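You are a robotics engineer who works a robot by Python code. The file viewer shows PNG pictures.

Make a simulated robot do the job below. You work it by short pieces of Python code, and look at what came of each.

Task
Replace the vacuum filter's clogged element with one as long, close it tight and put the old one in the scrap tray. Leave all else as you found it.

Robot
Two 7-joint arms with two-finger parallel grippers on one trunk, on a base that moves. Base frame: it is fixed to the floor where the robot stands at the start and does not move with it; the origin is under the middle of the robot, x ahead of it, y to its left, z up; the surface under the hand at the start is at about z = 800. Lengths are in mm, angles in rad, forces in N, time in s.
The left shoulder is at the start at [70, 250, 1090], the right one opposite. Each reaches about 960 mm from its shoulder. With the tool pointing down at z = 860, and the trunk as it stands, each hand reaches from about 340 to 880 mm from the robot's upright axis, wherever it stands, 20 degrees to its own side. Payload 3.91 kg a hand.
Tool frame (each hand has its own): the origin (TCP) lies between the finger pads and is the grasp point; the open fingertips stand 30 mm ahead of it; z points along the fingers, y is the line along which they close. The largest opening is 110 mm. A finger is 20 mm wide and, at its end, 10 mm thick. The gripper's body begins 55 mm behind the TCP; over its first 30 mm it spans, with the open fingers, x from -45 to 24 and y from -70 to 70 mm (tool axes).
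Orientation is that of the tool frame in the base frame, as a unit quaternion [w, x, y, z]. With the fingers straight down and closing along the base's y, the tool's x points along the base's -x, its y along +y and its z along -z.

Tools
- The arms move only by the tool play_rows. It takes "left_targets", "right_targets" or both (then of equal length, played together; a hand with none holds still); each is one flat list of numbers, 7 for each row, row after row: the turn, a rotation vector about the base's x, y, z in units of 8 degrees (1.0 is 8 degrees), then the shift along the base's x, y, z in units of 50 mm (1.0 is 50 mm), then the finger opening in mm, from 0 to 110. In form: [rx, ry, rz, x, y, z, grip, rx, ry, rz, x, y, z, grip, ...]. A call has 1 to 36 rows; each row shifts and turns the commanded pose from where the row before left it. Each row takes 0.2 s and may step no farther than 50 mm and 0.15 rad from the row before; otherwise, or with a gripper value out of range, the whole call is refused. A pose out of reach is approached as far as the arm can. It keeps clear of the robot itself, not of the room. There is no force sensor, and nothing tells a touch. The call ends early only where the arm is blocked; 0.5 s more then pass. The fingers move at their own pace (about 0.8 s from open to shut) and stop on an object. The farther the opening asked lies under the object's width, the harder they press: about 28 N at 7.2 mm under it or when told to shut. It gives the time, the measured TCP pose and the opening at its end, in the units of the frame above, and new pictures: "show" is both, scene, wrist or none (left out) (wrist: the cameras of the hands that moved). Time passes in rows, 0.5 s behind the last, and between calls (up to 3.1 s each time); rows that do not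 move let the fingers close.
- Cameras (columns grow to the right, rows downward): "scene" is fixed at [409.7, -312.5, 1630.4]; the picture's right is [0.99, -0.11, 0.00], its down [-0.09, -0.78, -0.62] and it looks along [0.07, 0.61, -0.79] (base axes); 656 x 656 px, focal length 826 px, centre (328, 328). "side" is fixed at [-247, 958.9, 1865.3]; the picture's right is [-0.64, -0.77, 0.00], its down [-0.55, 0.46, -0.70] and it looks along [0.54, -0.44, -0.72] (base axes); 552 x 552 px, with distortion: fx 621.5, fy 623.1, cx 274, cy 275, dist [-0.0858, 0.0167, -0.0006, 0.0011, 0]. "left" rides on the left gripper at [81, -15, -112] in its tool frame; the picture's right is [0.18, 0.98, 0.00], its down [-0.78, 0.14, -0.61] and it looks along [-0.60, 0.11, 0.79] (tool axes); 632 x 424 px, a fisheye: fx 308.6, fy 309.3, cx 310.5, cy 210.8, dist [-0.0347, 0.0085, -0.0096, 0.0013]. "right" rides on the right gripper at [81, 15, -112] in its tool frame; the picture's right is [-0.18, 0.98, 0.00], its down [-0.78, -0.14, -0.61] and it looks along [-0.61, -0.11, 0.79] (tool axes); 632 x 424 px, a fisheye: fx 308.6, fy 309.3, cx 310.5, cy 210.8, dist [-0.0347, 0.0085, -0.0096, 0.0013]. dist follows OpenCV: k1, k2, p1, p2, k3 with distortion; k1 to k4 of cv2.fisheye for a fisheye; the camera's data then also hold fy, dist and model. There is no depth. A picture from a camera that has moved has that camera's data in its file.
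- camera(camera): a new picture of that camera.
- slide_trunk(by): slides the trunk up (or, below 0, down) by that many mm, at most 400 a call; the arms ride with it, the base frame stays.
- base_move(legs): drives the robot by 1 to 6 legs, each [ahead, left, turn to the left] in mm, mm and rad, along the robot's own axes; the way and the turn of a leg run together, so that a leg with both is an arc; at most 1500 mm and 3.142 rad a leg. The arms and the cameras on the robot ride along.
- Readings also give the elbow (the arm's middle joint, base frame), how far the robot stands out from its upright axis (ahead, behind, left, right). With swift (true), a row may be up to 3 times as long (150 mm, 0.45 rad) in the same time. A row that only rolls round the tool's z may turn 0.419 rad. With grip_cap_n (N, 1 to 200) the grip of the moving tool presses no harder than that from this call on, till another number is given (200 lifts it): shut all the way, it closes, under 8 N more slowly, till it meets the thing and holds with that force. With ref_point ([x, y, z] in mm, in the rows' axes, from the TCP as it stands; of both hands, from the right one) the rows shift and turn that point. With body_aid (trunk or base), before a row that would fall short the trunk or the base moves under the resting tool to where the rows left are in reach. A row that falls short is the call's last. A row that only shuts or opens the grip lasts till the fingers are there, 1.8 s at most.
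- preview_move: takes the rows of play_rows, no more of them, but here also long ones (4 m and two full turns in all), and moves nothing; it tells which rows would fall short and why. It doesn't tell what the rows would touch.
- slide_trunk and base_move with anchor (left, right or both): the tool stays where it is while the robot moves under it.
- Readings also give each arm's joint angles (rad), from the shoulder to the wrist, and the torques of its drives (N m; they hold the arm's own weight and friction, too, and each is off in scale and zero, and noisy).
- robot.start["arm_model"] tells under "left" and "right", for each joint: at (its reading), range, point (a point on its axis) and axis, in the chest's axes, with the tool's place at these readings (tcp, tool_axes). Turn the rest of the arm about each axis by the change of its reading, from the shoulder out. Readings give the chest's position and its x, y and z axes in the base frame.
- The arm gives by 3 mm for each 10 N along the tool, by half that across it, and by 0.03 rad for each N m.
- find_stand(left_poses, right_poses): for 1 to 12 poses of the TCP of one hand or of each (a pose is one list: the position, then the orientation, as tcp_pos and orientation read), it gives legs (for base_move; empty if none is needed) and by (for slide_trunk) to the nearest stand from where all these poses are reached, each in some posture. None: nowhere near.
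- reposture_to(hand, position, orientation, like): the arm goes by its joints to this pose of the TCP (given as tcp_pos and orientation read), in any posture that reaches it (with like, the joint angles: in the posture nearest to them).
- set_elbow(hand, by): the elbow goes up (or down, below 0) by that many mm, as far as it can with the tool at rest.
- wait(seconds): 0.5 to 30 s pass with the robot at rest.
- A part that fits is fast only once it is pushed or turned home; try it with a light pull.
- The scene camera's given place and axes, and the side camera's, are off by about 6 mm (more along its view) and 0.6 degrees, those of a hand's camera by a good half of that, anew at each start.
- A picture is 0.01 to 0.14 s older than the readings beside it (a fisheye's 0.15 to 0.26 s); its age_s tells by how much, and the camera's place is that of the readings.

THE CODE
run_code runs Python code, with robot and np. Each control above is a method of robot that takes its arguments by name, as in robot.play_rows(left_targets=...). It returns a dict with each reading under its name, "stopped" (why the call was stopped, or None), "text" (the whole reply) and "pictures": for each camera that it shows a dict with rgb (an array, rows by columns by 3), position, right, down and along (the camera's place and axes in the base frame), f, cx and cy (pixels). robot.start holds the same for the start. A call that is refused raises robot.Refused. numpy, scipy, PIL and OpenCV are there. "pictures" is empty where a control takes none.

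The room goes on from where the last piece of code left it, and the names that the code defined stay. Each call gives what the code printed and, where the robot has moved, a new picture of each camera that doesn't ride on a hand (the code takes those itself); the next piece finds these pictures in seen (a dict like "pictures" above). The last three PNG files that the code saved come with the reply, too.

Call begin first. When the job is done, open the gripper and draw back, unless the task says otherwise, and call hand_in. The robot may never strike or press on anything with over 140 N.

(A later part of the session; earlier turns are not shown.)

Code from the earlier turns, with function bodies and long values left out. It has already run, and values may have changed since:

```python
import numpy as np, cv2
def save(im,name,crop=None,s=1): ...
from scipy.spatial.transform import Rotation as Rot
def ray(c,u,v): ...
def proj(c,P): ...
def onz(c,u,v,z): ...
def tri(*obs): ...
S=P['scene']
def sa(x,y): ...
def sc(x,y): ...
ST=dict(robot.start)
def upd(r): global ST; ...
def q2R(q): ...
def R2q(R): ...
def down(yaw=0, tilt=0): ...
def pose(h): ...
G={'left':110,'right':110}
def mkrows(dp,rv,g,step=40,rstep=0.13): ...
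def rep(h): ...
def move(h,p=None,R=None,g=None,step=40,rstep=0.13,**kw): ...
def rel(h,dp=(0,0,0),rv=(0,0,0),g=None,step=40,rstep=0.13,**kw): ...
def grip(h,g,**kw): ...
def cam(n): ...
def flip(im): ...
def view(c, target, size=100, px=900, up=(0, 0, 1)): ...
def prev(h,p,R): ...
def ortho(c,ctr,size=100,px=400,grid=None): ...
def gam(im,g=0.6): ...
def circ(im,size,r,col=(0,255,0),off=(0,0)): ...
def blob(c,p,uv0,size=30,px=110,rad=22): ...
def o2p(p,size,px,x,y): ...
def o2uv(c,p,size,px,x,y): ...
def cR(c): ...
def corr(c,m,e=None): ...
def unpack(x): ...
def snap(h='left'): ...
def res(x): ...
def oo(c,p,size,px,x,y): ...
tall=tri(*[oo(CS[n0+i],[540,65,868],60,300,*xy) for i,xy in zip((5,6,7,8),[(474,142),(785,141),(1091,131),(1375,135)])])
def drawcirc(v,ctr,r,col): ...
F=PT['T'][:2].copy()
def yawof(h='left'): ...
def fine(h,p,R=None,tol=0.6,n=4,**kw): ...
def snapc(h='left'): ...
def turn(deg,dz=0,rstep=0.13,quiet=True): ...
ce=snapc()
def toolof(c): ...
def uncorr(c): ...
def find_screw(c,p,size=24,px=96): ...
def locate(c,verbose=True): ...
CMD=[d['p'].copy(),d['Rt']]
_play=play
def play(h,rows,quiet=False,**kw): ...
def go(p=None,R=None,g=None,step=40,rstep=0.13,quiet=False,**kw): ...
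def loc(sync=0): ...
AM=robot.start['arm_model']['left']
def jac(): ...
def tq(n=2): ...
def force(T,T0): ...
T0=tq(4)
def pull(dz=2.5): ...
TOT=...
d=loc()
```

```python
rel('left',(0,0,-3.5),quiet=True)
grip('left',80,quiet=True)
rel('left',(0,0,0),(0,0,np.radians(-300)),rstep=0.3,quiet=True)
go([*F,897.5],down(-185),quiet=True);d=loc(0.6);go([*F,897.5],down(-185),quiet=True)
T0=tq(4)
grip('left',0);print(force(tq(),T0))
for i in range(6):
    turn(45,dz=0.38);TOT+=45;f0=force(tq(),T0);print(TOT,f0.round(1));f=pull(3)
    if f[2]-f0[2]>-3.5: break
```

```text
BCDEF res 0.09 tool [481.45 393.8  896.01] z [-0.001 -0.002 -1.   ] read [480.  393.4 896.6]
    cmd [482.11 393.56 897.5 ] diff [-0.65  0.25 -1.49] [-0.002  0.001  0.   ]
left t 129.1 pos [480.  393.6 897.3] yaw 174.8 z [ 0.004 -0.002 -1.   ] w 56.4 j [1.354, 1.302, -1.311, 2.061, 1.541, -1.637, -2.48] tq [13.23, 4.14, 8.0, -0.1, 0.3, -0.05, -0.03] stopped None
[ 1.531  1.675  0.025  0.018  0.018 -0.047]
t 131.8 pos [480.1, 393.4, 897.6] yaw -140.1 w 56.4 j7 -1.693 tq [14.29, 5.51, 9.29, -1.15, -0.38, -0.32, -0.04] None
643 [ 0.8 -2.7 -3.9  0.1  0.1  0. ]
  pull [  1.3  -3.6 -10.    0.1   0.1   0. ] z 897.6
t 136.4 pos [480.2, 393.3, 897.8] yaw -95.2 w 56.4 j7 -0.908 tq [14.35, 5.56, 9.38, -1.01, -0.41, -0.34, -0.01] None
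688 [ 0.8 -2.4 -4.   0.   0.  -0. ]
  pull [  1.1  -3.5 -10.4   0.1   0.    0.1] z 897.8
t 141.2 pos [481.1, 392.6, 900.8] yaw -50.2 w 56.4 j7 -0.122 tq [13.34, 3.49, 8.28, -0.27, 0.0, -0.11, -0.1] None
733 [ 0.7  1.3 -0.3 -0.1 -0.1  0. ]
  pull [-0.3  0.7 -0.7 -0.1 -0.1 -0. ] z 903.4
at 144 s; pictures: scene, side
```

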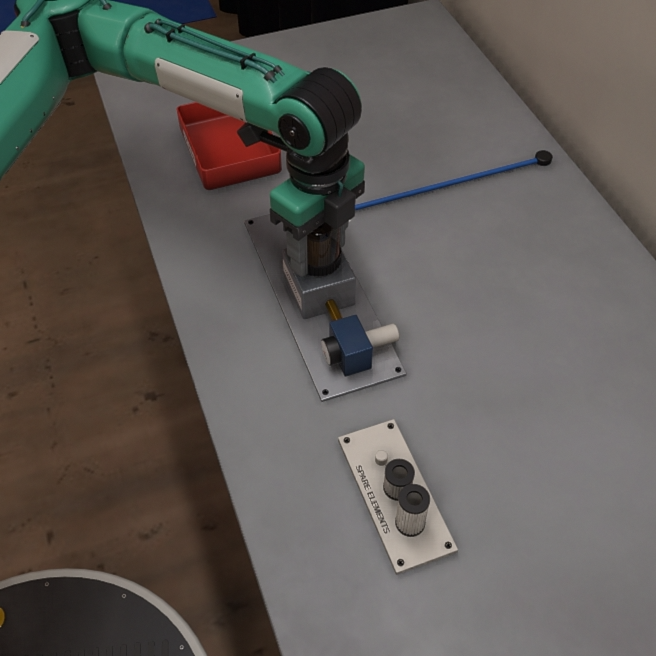

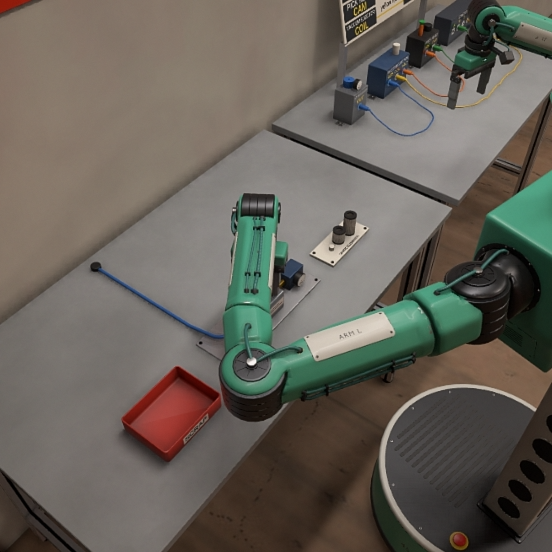

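```python
d_free=loc()
go([*F,915],down(-50),step=8);print(force(tq(),T0).round(1))
d1=loc()
go([*F,990],down(-50),step=15)
d2=loc()
save(np.vstack([flip(gam(x['rgb']))[150:424,150:490] for x in (d1,d2)]),'a.png',s=2.5)
```

```text
AC res 0.00 tool [481.74 393.88 899.31] z [-0.008  0.001 -1.   ] read [480.9 392.5 900.1]
    cmd [482.11 393.56 898.64] diff [-0.37  0.32  0.67] [ 0.001  0.008 -0.005]
left t 146.0 pos [481.3 392.7 914.5] yaw -50.3 z [-0.008  0.002 -1.   ] w 56.4 j [1.372, 1.293, -1.292, 2.054, 1.566, -1.679, -0.124] tq [14.03, 3.76, 8.38, -0.67, -0.01, -0.13, -0.01] stopped None
[-0.   0.  -0.5 -0.  -0.1 -0. ]
AC res 0.00 tool [481.63 393.12 916.05] z [-0.01   0.003 -1.   ] read [481.5 392.7 914.5]
    cmd [482.11 393.56 915.  ] diff [-0.48 -0.43  1.05] [ 0.003  0.01  -0.005]
left t 148.9 pos [480.9 393.6 992.4] yaw -50.3 z [-0.007  0.003 -1.   ] w 56.4 j [1.478, 1.264, -1.199, 2.023, 1.672, -1.841, -0.11] tq [13.72, 1.68, 7.98, -1.52, -0.07, -0.07, -0.02] stopped None
ABE res 0.07 tool [482.13 393.51 989.96] z [-0.009  0.001 -1.   ] read [481.3 393.3 992.1]
    cmd [482.11 393.56 990.  ] diff [ 0.02 -0.05 -0.04] [ 0.001  0.009 -0.004]
at 150 s; pictures: scene, side, a.png
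```

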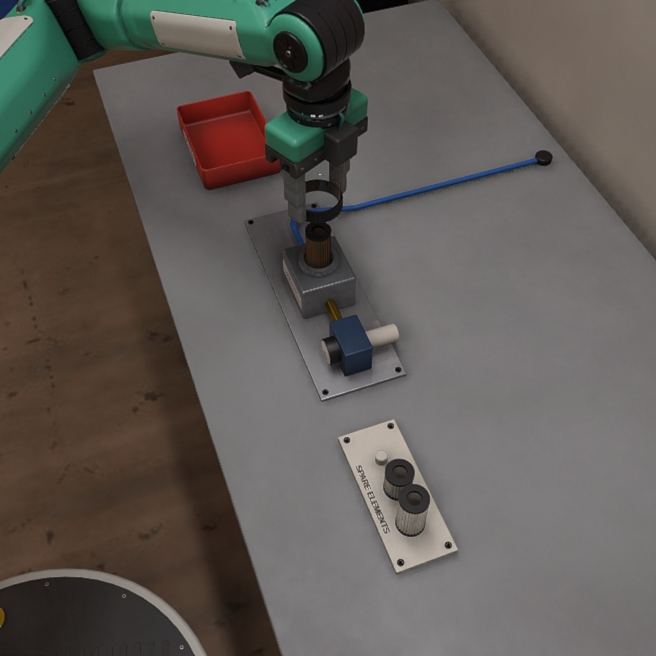

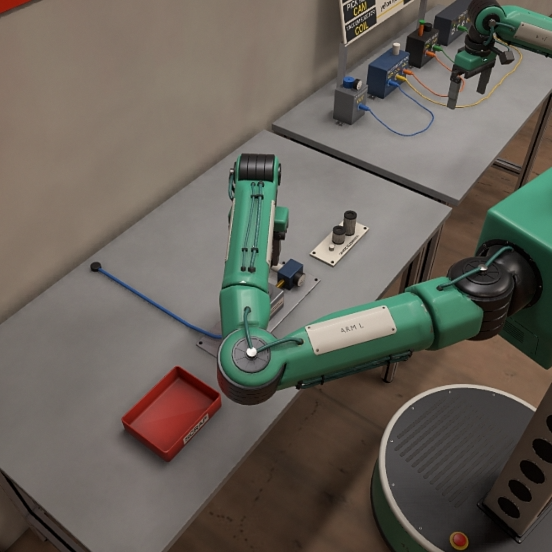

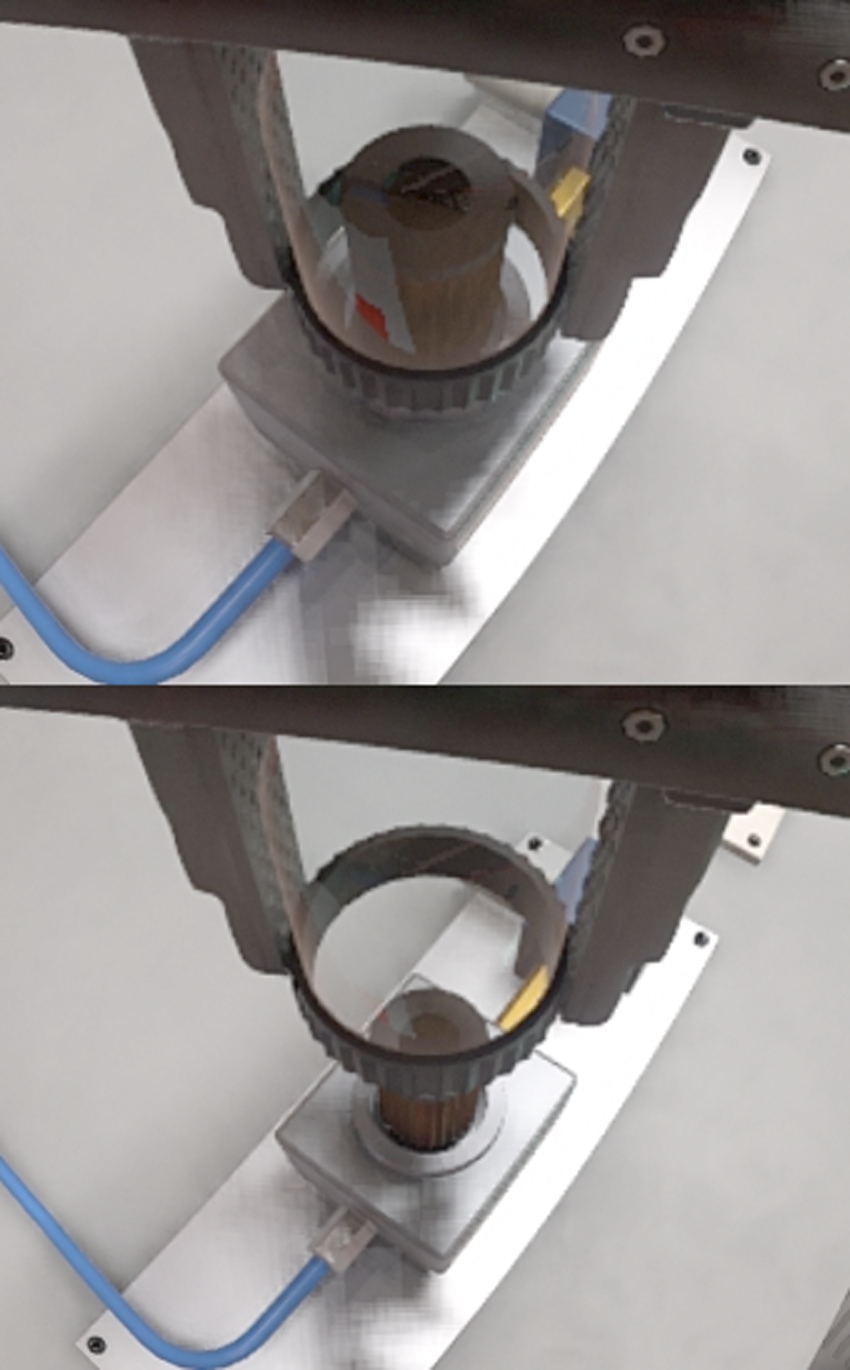

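```python
BP=np.array([625.,375.])
go([*BP,990],down(-50),step=25)
go([*BP,845],down(-50),step=25)
d3=loc()
def descend(zmin,stepz=1.0,fmax=3,n=1):
    T0=tq(3)
    while CMD[0][2]>zmin+1e-6:
        rel('left',(0,0,-min(stepz,CMD[0][2]-zmin)),quiet=True)
        f=force(tq(n),T0);print('z cmd %.1f read %.1f'%(CMD[0][2],ST['left_tcp_pos'][2]),f[:3].round(1))
        if f[2]>fmax: return True
    return False
go([*BP,839],step=5,quiet=True)
descend(826,1.5)
d4=loc()
save(np.vstack([flip(gam(x['rgb']))[150:424,150:490] for x in (d3,d4)]),'a.png',s=2.5)
```

```text
left t 151.2 pos [624.5 374.3 992.1] yaw -50.3 z [-0.01   0.002 -1.   ] w 56.4 j [1.531, 0.948, -1.274, 1.571, 1.546, -1.841, -0.262] tq [21.22, 1.83, 8.9, -0.17, -0.19, 0.04, -0.03] stopped None
left t 152.8 pos [625.2 373.6 846.7] yaw -50.3 z [-0.008  0.002 -1.   ] w 56.4 j [1.33, 0.967, -1.354, 1.587, 1.436, -1.595, -0.272] tq [20.75, 4.43, 9.31, 0.89, -0.08, -0.02, -0.03] stopped None
BF res 0.06 tool [624.87 377.81 846.19] z [-0.011 -0.003 -1.   ] read [625.  374.2 847.5]
    cmd [625. 375. 845.] diff [-0.13  2.81  1.19] [-0.003  0.011  0.   ]
z cmd 837.5 read 838.9 [-0.7  0.4 -0.5]
z cmd 836.0 read 837.5 [ 0.2  0.5 -0.2]
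z cmd 834.5 read 836.0 [-0.2  0.7  0. ]
z cmd 833.0 read 835.3 [ 0.1 -0.3  0.1]
z cmd 831.5 read 835.2 [-1.1 -0.2  3.9]
 res -1.00 tool [624.62 374.19 833.28] z [-0.006  0.003 -1.   ] read [622.6 374.8 835.2]
    cmd [625.  375.  831.5] diff [-0.38 -0.81  1.78] [ 0.003  0.006 -0.006]
at 161 s; pictures: scene, side, a.png
```

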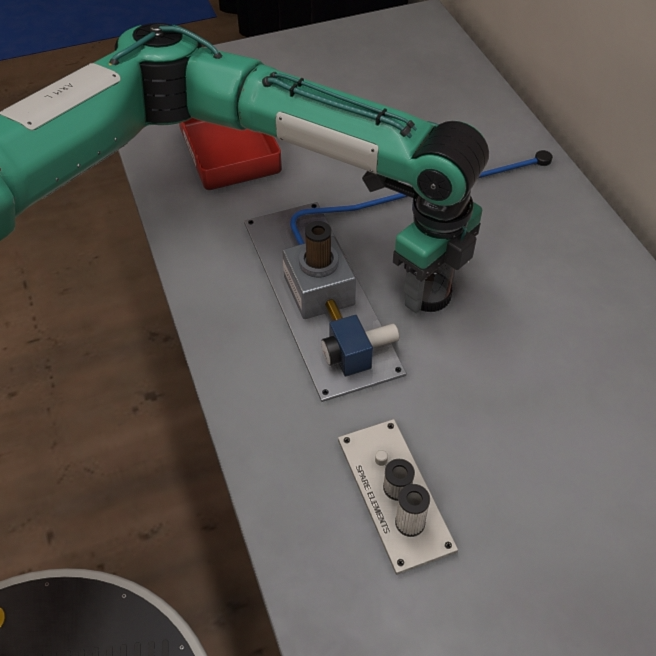

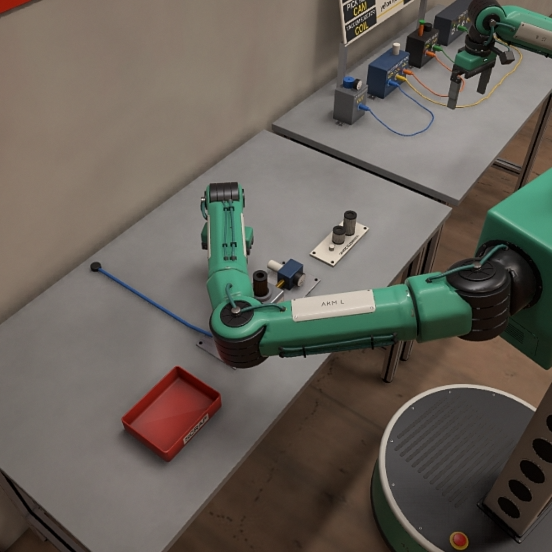

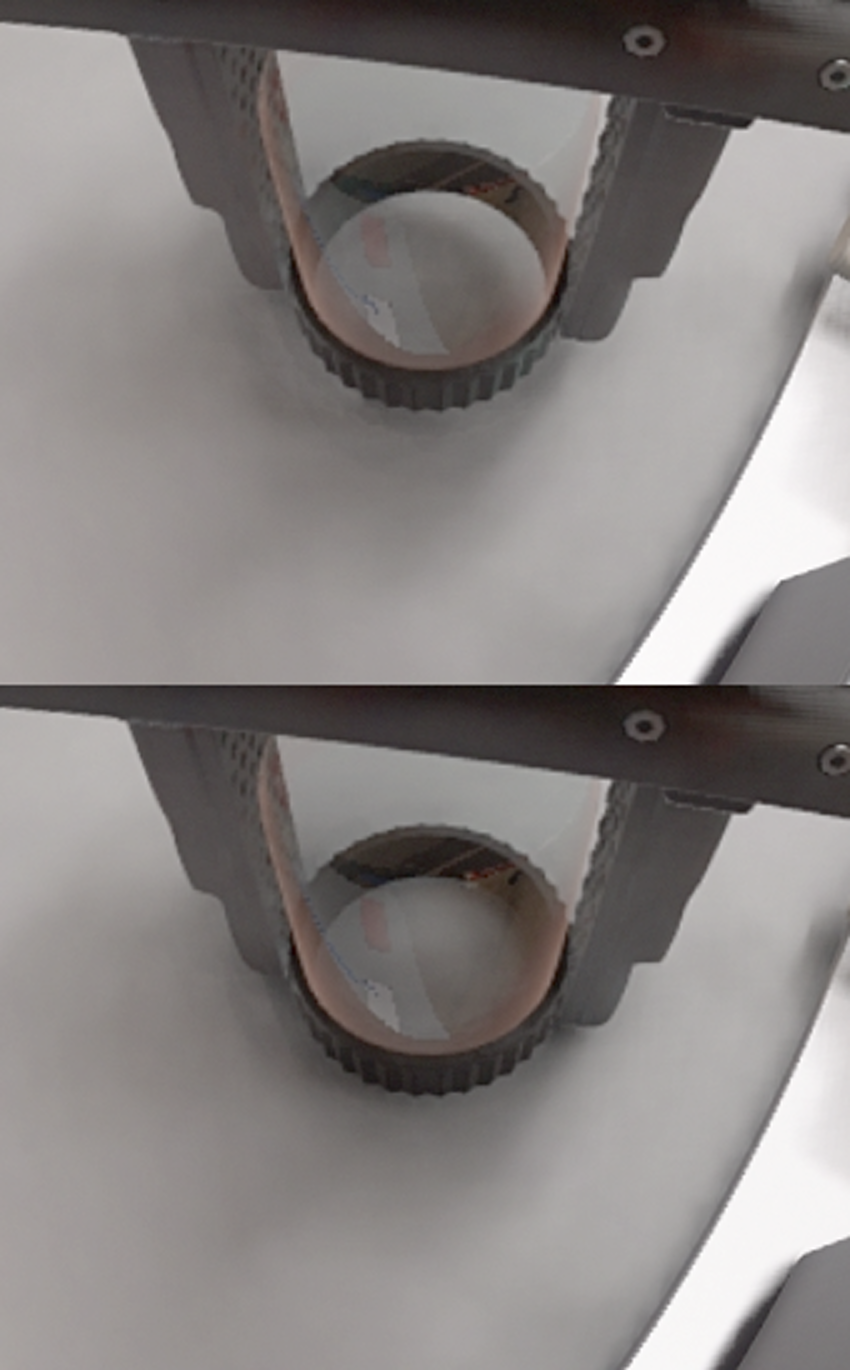

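```python
go([*BP,832.5],quiet=True)
grip('left',62,quiet=True);grip('left',85,quiet=True)
d5=snapc()
go([*BP,930],step=20,quiet=True)
go([*BP,990],down(-20),quiet=True)
go([440,384,985],down(13),quiet=True)
e1=loc()
go([*F,975],down(13),g=60,quiet=True)
e2=loc(0.7)
v=view(e1,[*F,885],110,700);w=view(e2,[*F,885],110,700)
save(gam(np.hstack([v['rgb'],w['rgb']])),'a.png')
save(flip(gam(d5['rgb']))[150:424,150:490],'b.png',s=2.5)
```

```text
ABDEFG res 0.07 tool [439.53 385.03 984.86] z [-0.008 -0.001 -1.   ] read [437.8 384.1 986.6]
    cmd [440. 384. 985.] diff [-0.47  1.03 -0.14] [-0.001  0.008  0.   ]
ABCDEF res 0.09 tool [482.12 394.22 974.24] z [-0.01  -0.001 -1.   ] read [480.8 394.3 975. ]
    cmd [482.11 393.56 975.  ] diff [ 0.01  0.66 -0.76] [-0.001  0.01  -0.001]
at 170 s; pictures: scene, side, a.png, b.png
```

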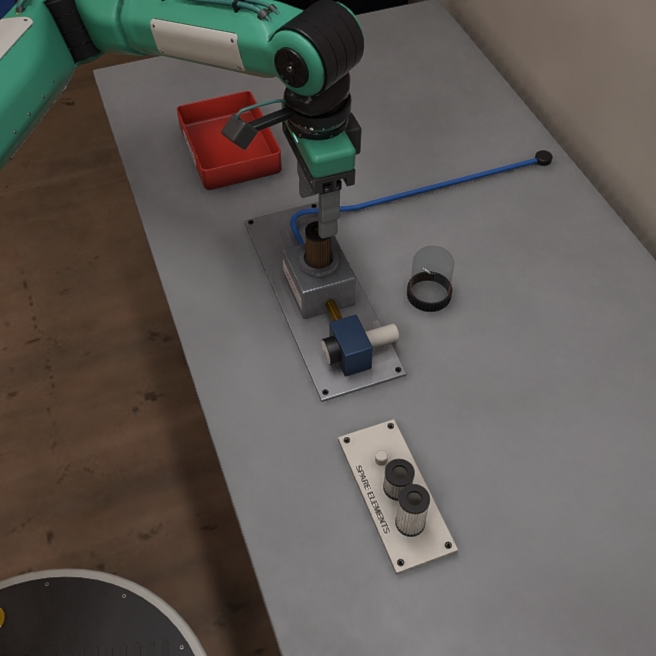

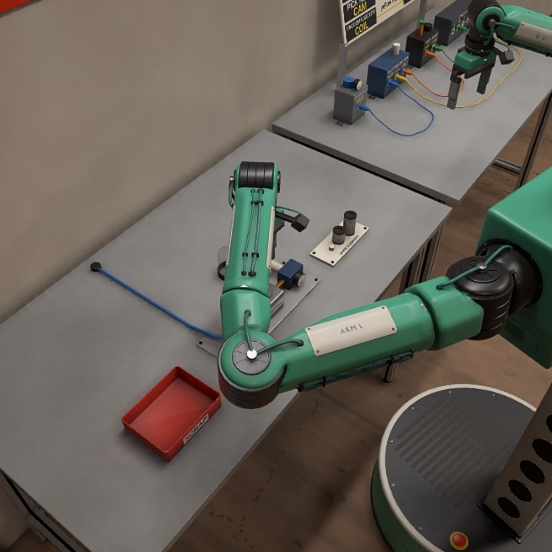

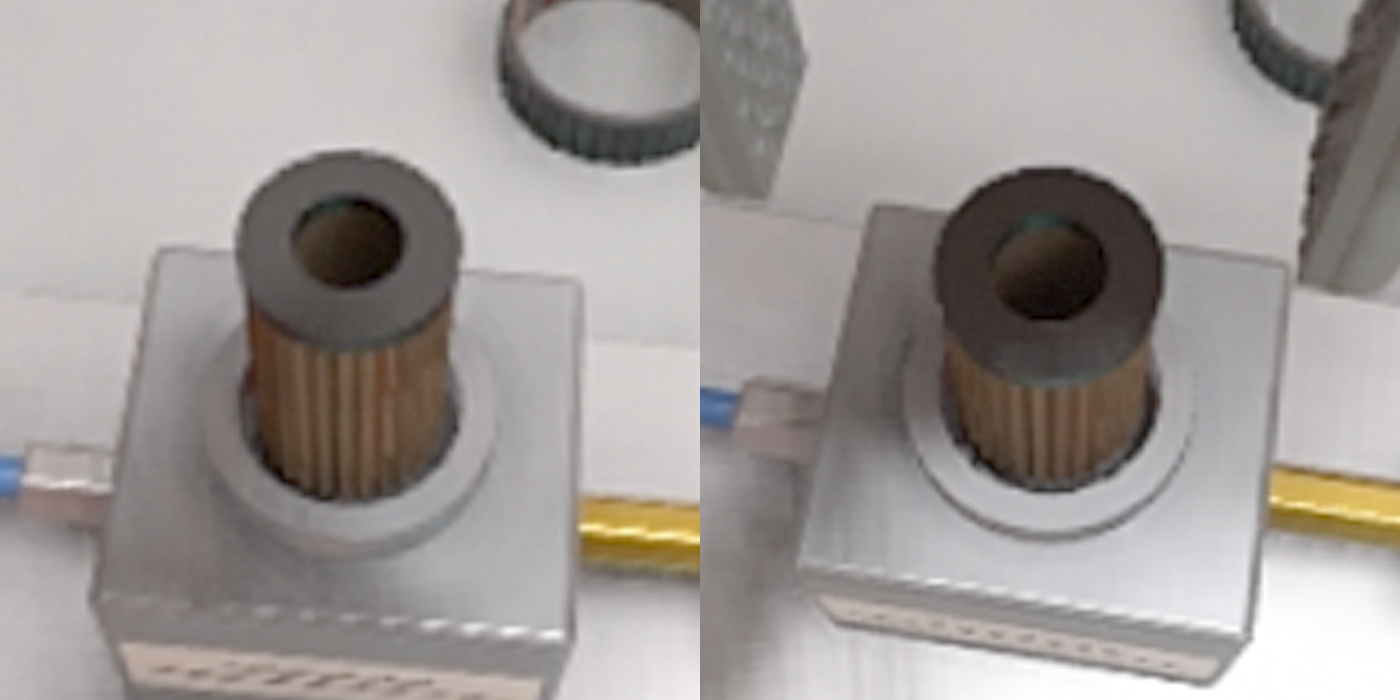

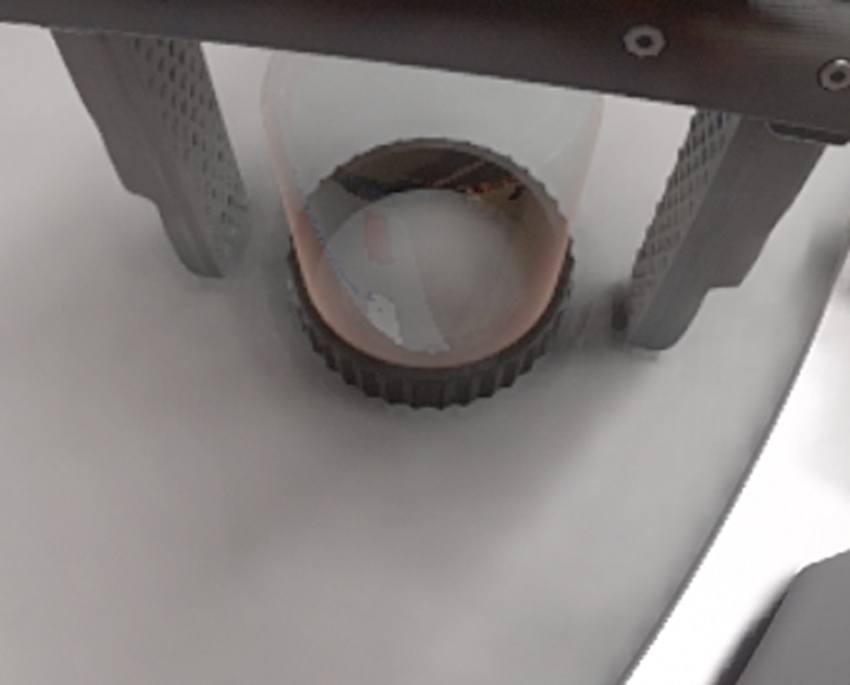

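```python
go([*F,935],down(13),step=20,quiet=True);e3=loc(0.7)
go([*F,912],down(13),step=10,quiet=True);e4=loc()
T0=tq(3)
grip('left',0,grip_cap_n=18);print(force(tq(),T0).round(1))
e5=loc()
for i in range(6):
    rel('left',(0,0,2),quiet=True);f=force(tq(1),T0);print(CMD[0][2].round(1),ST['left_tcp_pos'],f[:3].round(1))
    if f[2]<-22:break
e6=loc()
save(np.vstack([flip(gam(x['rgb']))[150:424,150:490] for x in (e5,e6)]),'a.png',s=2.5)
```

```text
ABCDEF res 0.08 tool [482.31 393.24 936.1 ] z [-0.003 -0.002 -1.   ] read [481.6 392.  937.3]
    cmd [482.11 393.56 935.  ] diff [ 0.2  -0.31  1.1 ] [-0.002  0.003 -0.   ]
ABCDEF res 0.11 tool [482.2  393.68 912.27] z [-0.002 -0.003 -1.   ] read [482.4 392.8 913.5]
    cmd [482.11 393.56 912.  ] diff [0.09 0.12 0.27] [-0.003  0.002 -0.001]
left t 176.0 pos [482.3 393.1 913.8] yaw 13.1 z [ 0.    -0.004 -1.   ] w 31.7 j [1.326, 1.297, -1.255, 2.056, 1.55, -1.669, 0.976] tq [13.05, 5.24, 8.35, -0.08, -0.03, 0.02, -0.09] stopped None
[ 0.  -0.3 -0.7  0.   0.  -0. ]
ABCDEF res 0.11 tool [482.12 393.94 912.5 ] z [-0.001 -0.004 -1.   ] read [482.2 393.1 913.8]
    cmd [482.11 393.56 912.  ] diff [0.02 0.38 0.5 ] [-0.004  0.001 -0.   ]
914.0 [481.5, 395.4, 915.6] [ 0.1 -0.1 -0.1]
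916.0 [481.9, 393.0, 918.3] [-0.6  0.2  0.2]
918.0 [481.7, 394.0, 918.6] [ 0.1 -0.1 -0.5]
920.0 [481.6, 393.1, 921.7] [-0.6  0.2 -0.3]
922.0 [481.7, 391.3, 924.1] [-0.8  0.3 -0.8]
924.0 [480.6, 393.2, 925.8] [-0.3  0.1 -0.4]
ABCDEF res 0.10 tool [481.42 393.44 924.14] z [-0.001 -0.004 -1.   ] read [480.6 393.2 925.8]
    cmd [482.11 393.56 924.  ] diff [-0.69 -0.12  0.14] [-0.004  0.001 -0.001]
at 184 s; pictures: scene, side, a.png
```

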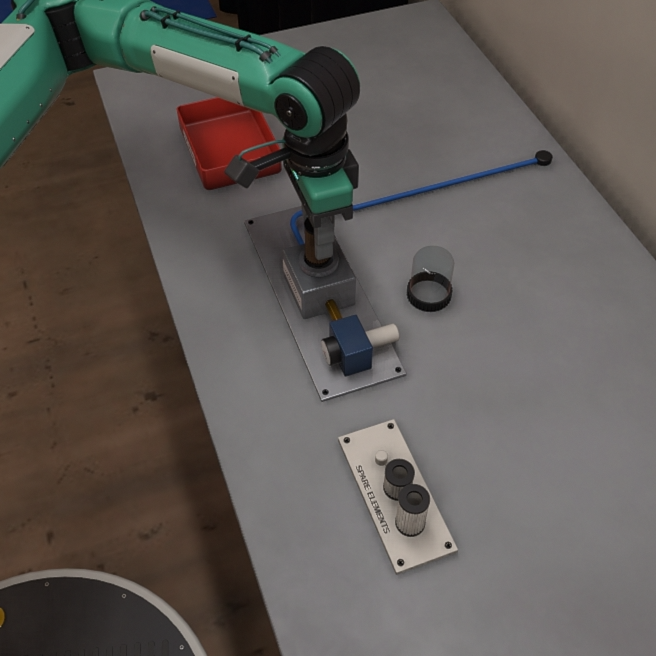

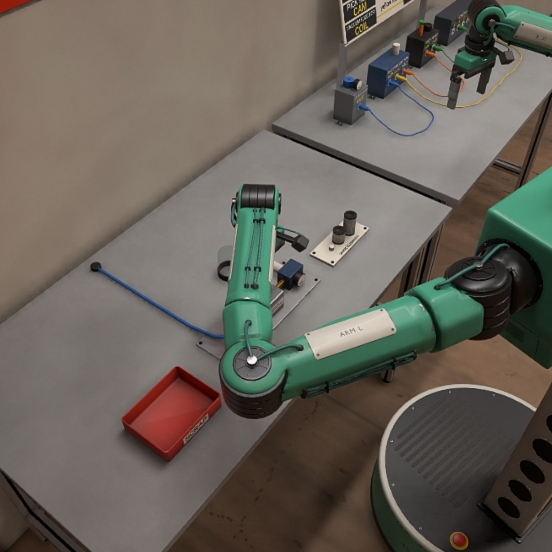

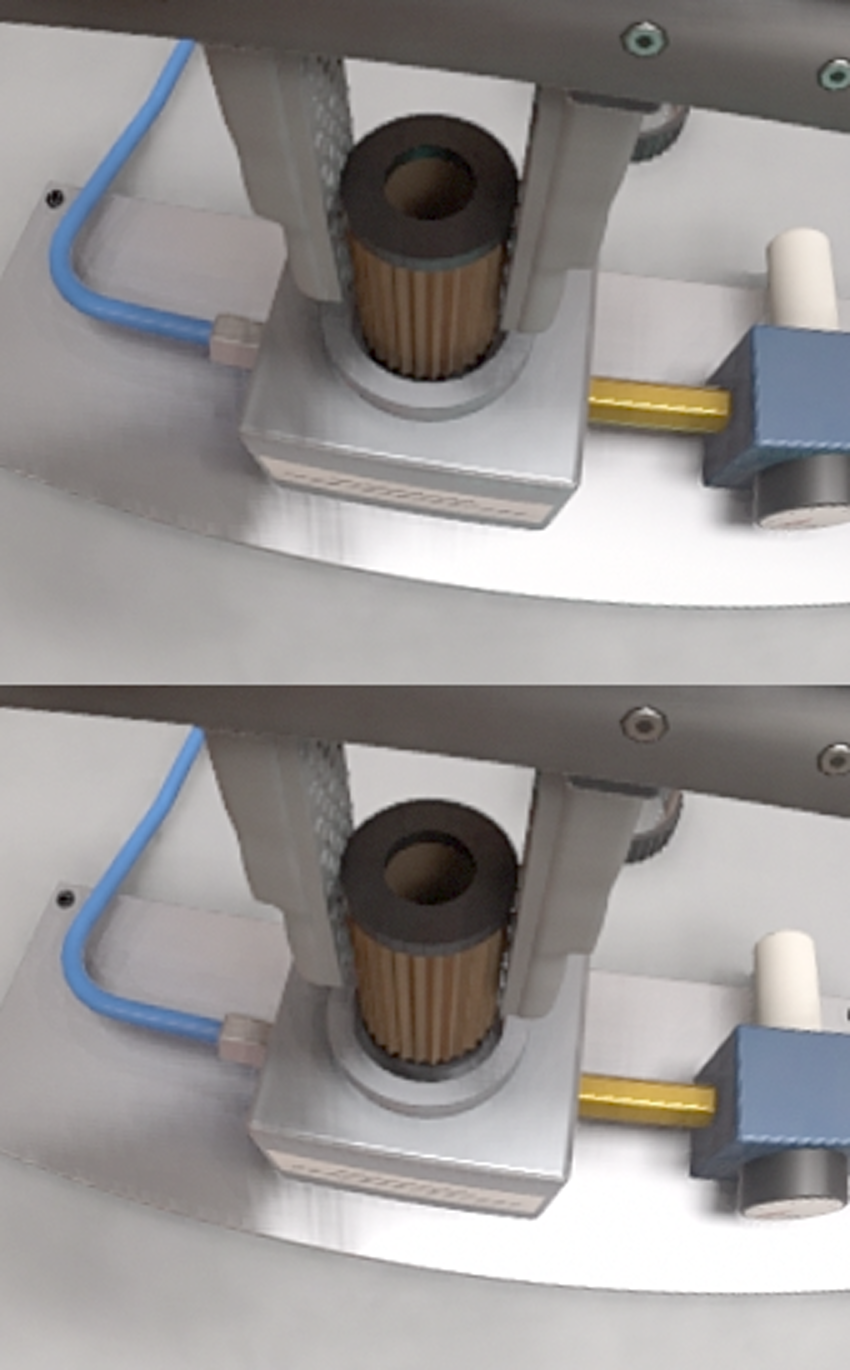

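```python
go([*F,990],step=15,quiet=True)
f1=loc()
go([385,690,985],down(13),quiet=True)
f2=loc()
save(flip(gam(f1['rgb']))[150:424,150:490],'a.png',s=2.5)
save(flip(gam(f2['rgb'])),'b.png',s=2)
```

```text
ABCDEF res 0.07 tool [482.18 392.26 989.56] z [-0.    -0.004 -1.   ] read [481.5 390.3 990.2]
    cmd [482.11 393.56 990.  ] diff [ 0.07 -1.29 -0.44] [-0.004  0.    -0.001]
CD res 0.02 tool [383.23 690.92 986.59] z [ 0.002  0.001 -1.   ] read [383.8 689.8 987.2]
    cmd [385. 690. 985.] diff [-1.77  0.92  1.59] [ 0.001 -0.002 -0.   ]
at 190 s; pictures: scene, side, a.png, b.png
```

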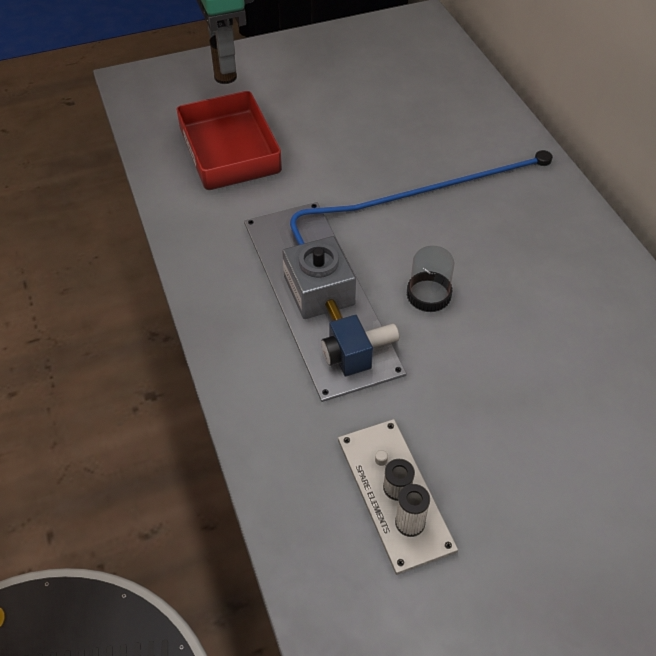

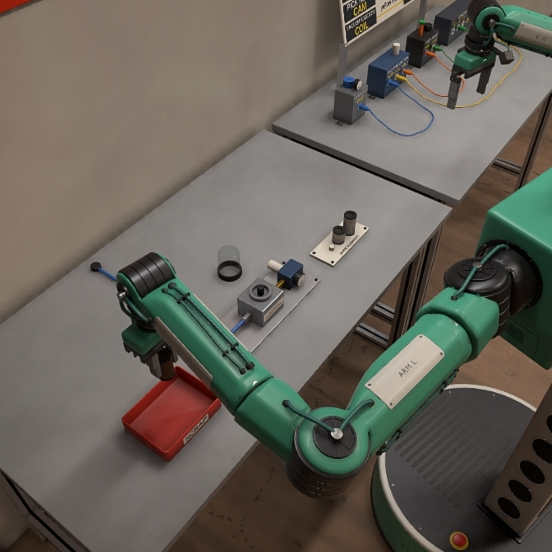

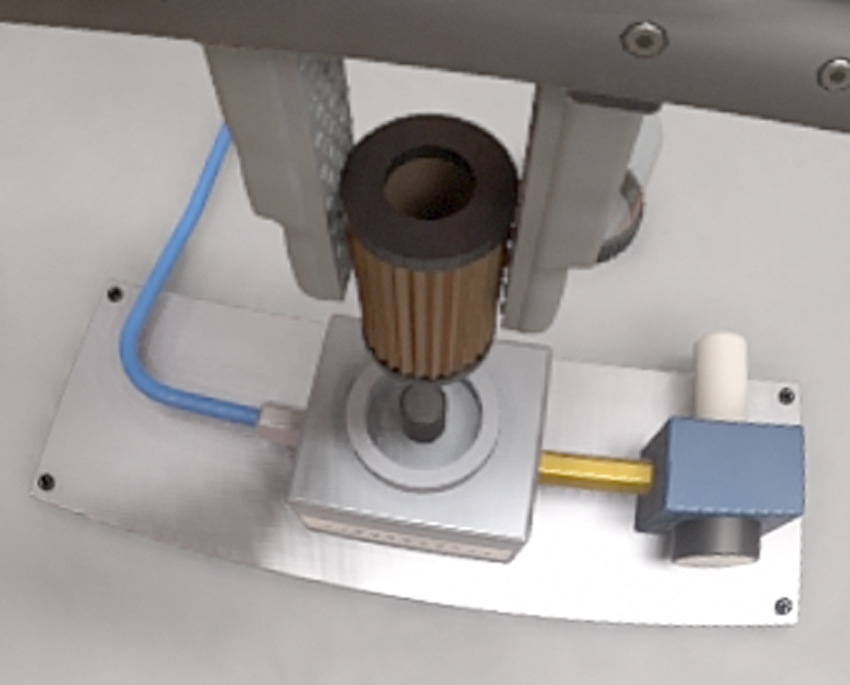

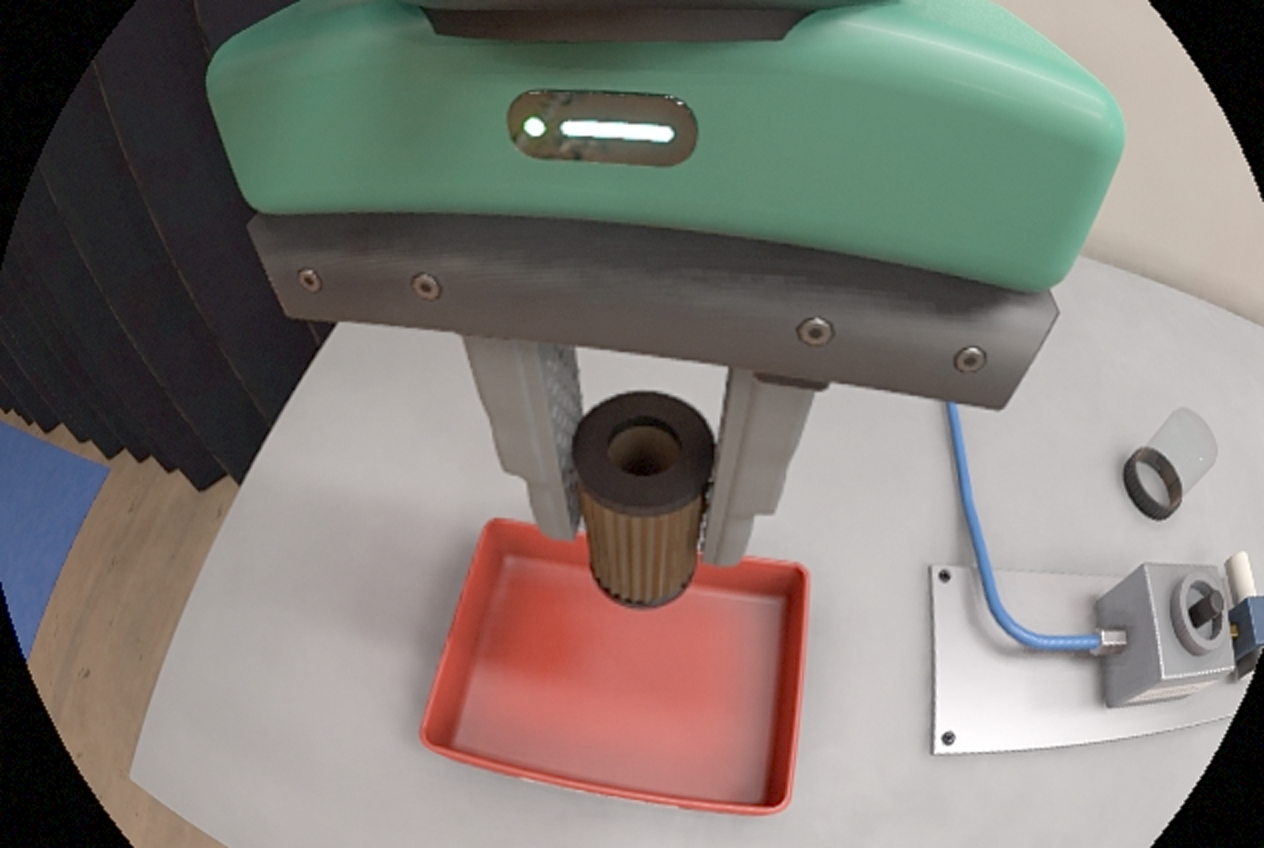

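```python
def fl(c,x,y,s=2): return (c,631-((x+.5)/s-.5),423-((y+.5)/s-.5))
cs=[tri(fl(f2,*a),(S,*b)) for a,b in (((424,738),(178,106)),((492,521),(250,92)),((808,567),(280,153)),((784,811),(203,170)))]
print(cs)
TR=np.mean([c[0] for c in cs],0);print(TR)
go([TR[0],TR[1],900],down(13),step=25,quiet=True)
go([TR[0],TR[1],866],step=12,quiet=True)
descend(848,1.5,fmax=2.5)
g1=snapc()
save(flip(gam(g1['rgb'])),'a.png',s=2)
```

```text
[(array([302.1, 755.8, 845.3]), [np.float64(2.1), np.float64(2.1)]), (array([411.7, 783.2, 841.8]), [np.float64(0.1), np.float64(0.1)]), (array([448.1, 634.7, 840.8]), [np.float64(1.2), np.float64(1.2)]), (array([336.2, 608.9, 841.3]), [np.float64(1.5), np.float64(1.5)])]
[374.525 695.65  842.3  ]
z cmd 864.5 read 865.4 [-0.8 -0.3  0.3]
z cmd 863.0 read 864.0 [ 0.6 -0.1  0.5]
z cmd 861.5 read 863.1 [ 0.6 -0.   0.2]
z cmd 860.0 read 860.6 [-0.4 -0.3  0. ]
z cmd 858.5 read 859.2 [-0.2  0.1  0.3]
z cmd 857.0 read 857.9 [-0.1  0.1  0.5]
z cmd 855.5 read 857.1 [-0.3 -0.1  0.7]
z cmd 854.0 read 856.8 [0.7 0.8 3.2]
at 202 s; pictures: scene, side, a.png
```

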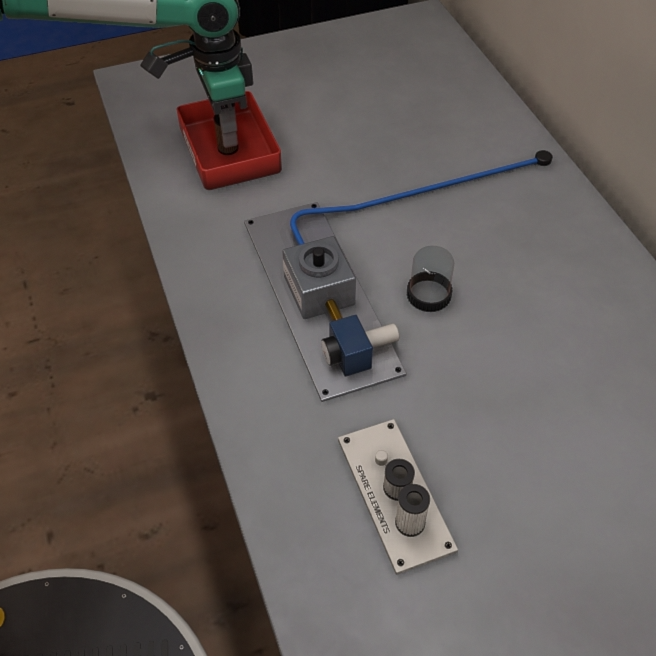

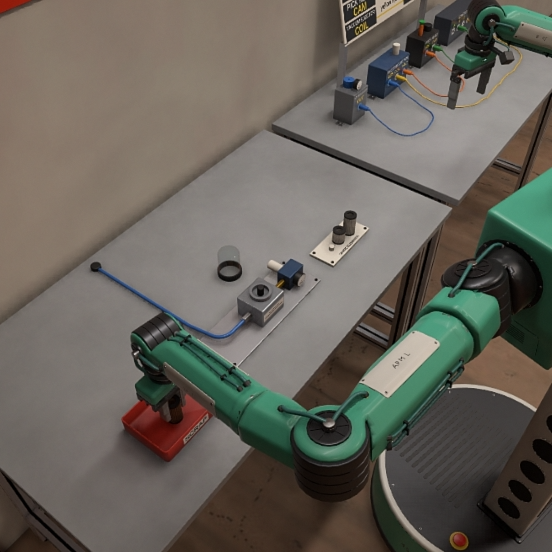

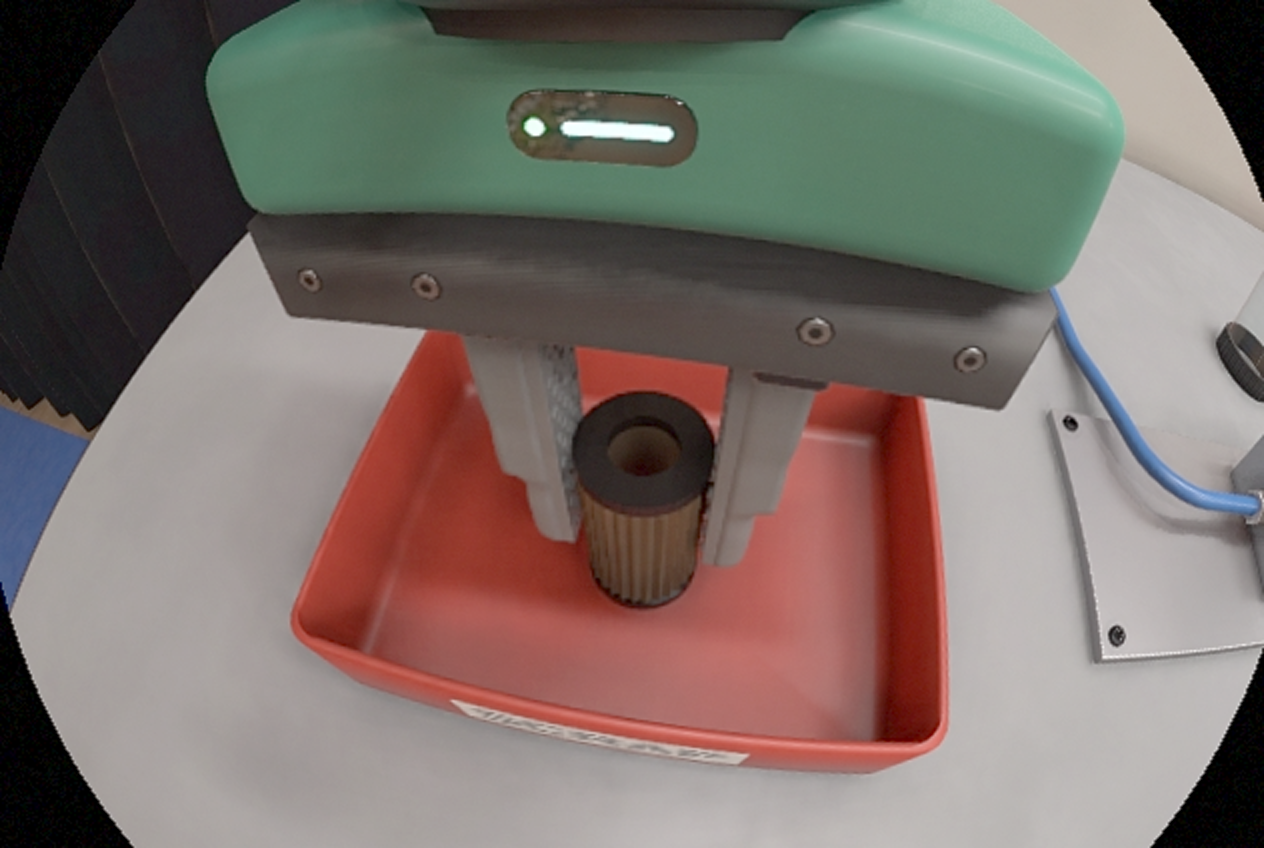

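```python
go([TR[0],TR[1],855],quiet=True)
grip('left',38,quiet=True);grip('left',60,quiet=True)
go([TR[0],TR[1],900],step=15,quiet=True)
go([TR[0],TR[1],970],quiet=True)
g2_=snapc()
go([*F,960],down(13),quiet=True);s1=loc()
go([F[0]-40,F[1]-10,925],down(13),quiet=True);s2=loc()
go([F[0],F[1],935],down(-60),quiet=True);s3=loc()
go([F[0],F[1],935],down(-170),quiet=True);s4=loc()
SV=[]
for c in (s1,s2,s3,s4):
    v=view(c,[*F,868],70,600);v['rgb']=gam(v['rgb']);SV.append(v)
    drawcirc(v,[*F,876],6.5,(0,255,0));drawcirc(v,[*F,868],24,(255,0,0))
save(np.vstack([np.hstack([v['rgb'] for v in SV[:2]]),np.hstack([v['rgb'] for v in SV[2:]])]),'a.png')
save(flip(gam(g2_['rgb'])),'b.png',s=1.5)
```

```text
ABCDEF res 0.05 tool [483.31 392.46 961.6 ] z [-0.002 -0.003 -1.   ] read [482.2 391.4 961.4]
    cmd [482.11 393.56 960.  ] diff [ 1.2 -1.1  1.6] [-0.003  0.002 -0.002]
ACDEF res 0.07 tool [442.07 383.89 926.99] z [-0.001 -0.003 -1.   ] read [442.1 382.8 927.1]
    cmd [442.11 383.56 925.  ] diff [-0.04  0.33  1.99] [-0.003  0.001 -0.001]
 res -1.00 tool [483.95 393.8  935.81] z [-0.004 -0.006 -1.   ] read [481.7 393.5 937.3]
    cmd [482.11 393.56 935.  ] diff [1.84 0.25 0.81] [-0.006  0.004 -0.001]
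ABCDEFH res 0.27 tool [483.36 393.99 936.52] z [-0.007 -0.001 -1.   ] read [481.8 393.7 937.3]
    cmd [482.11 393.56 935.  ] diff [1.25 0.44 1.52] [-0.001  0.007 -0.005]
at 219 s; pictures: scene, side, a.png, b.png
```

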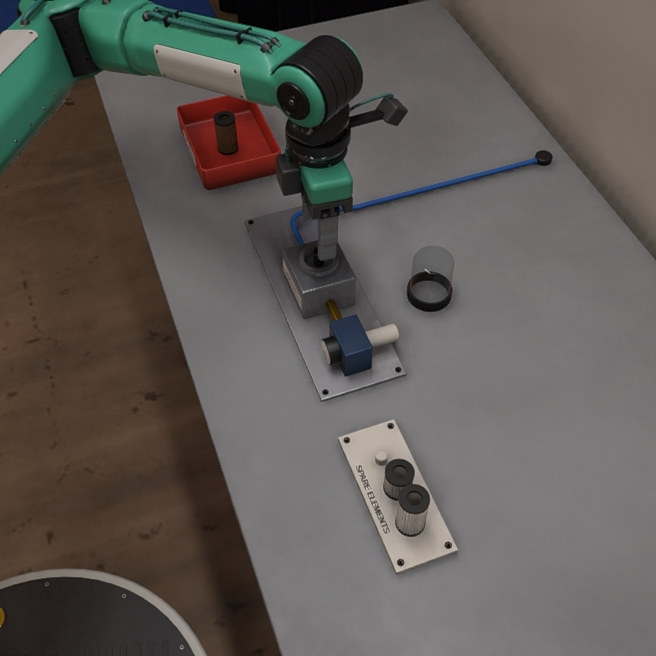

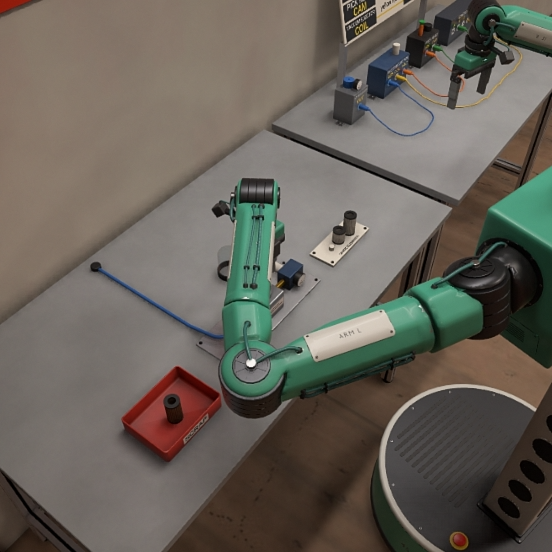

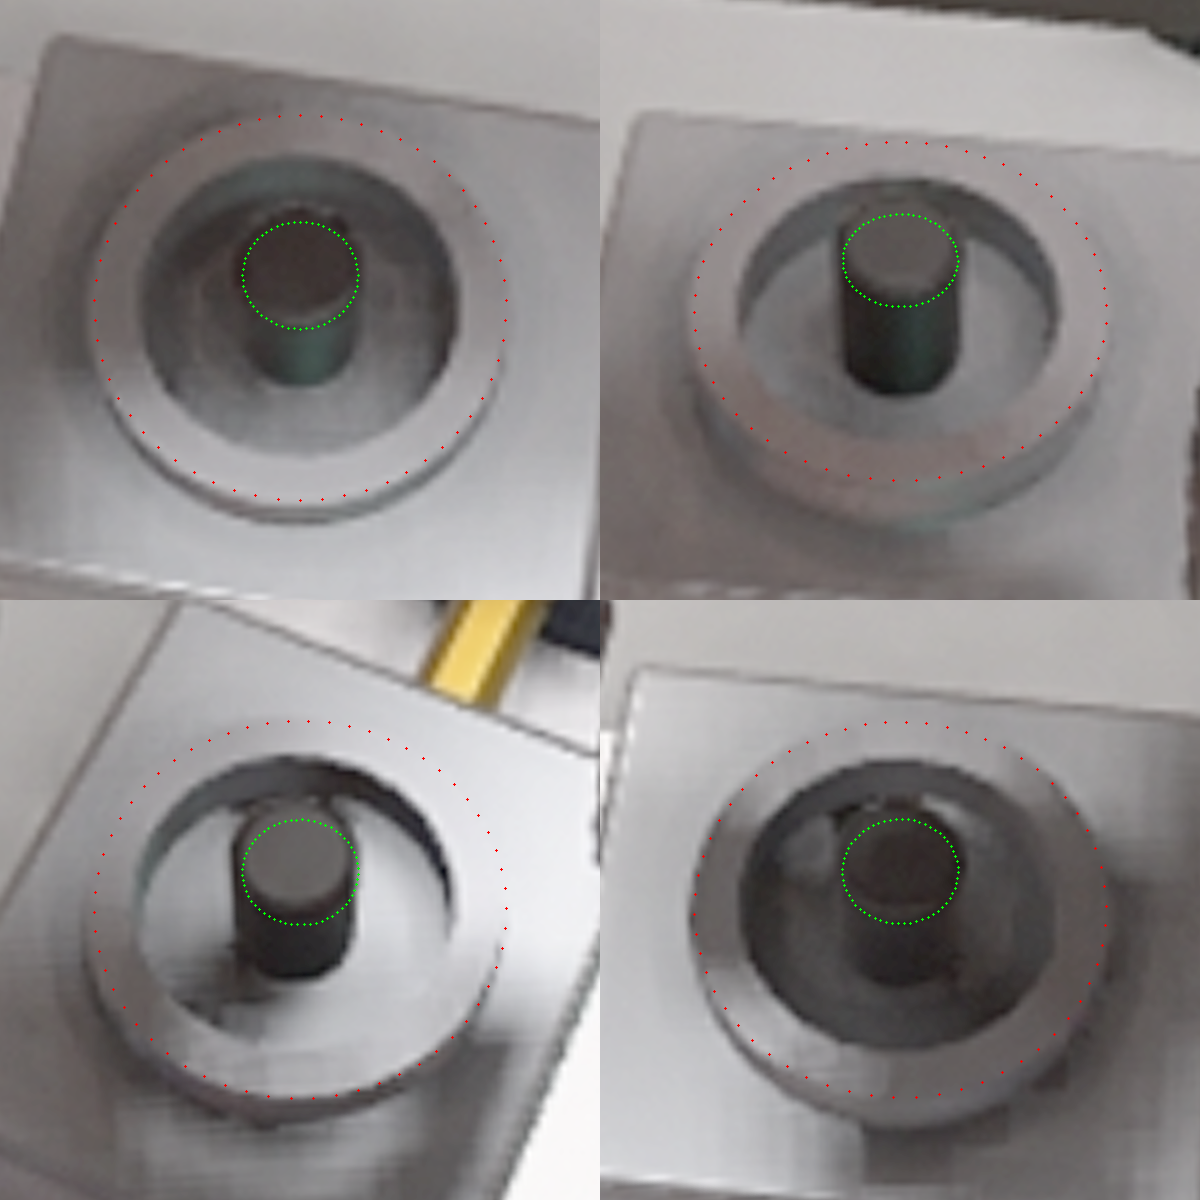

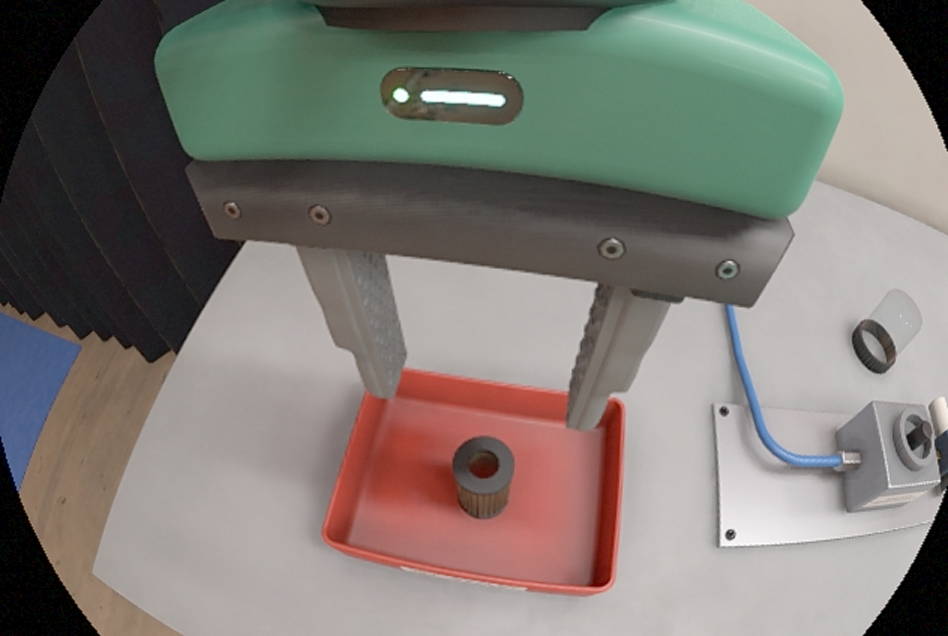

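```python
SP=tall[0][:2].copy()
go([*F,975],down(-77),quiet=True)
go([*SP,960],down(-77),quiet=True);h0=loc()
go([*SP,905],down(-77),step=20,quiet=True);h1=loc()
def bore(c,ctr,size=50,px=500,r=15.6):
    # centre of the black end cap by fitting outer and inner edges
    im=gam(ortho(c,ctr,size,px));return circ(circ(im,size,r),size,7.7,(255,0,0))
save(np.hstack([bore(h0,[*SP,863.5]),bore(h1,[*SP,863.5])]),'a.png')
save(flip(gam(h1['rgb'])),'b.png',s=2)
```

```text
GH res 0.02 tool [542.15  56.08 960.83] z [-0.    -0.006 -1.   ] read [541.9  54.6 962.3]
    cmd [543.4  58.2 960. ] diff [-1.25 -2.12  0.83] [-0.006  0.    -0.004]
G res 0.00 tool [543.49  56.96 906.4 ] z [-0.001 -0.003 -1.   ] read [543.1  58.1 907.1]
    cmd [543.4  58.2 905. ] diff [ 0.09 -1.24  1.4 ] [-0.003  0.001 -0.002]
at 227 s; pictures: scene, side, a.png, b.png
```

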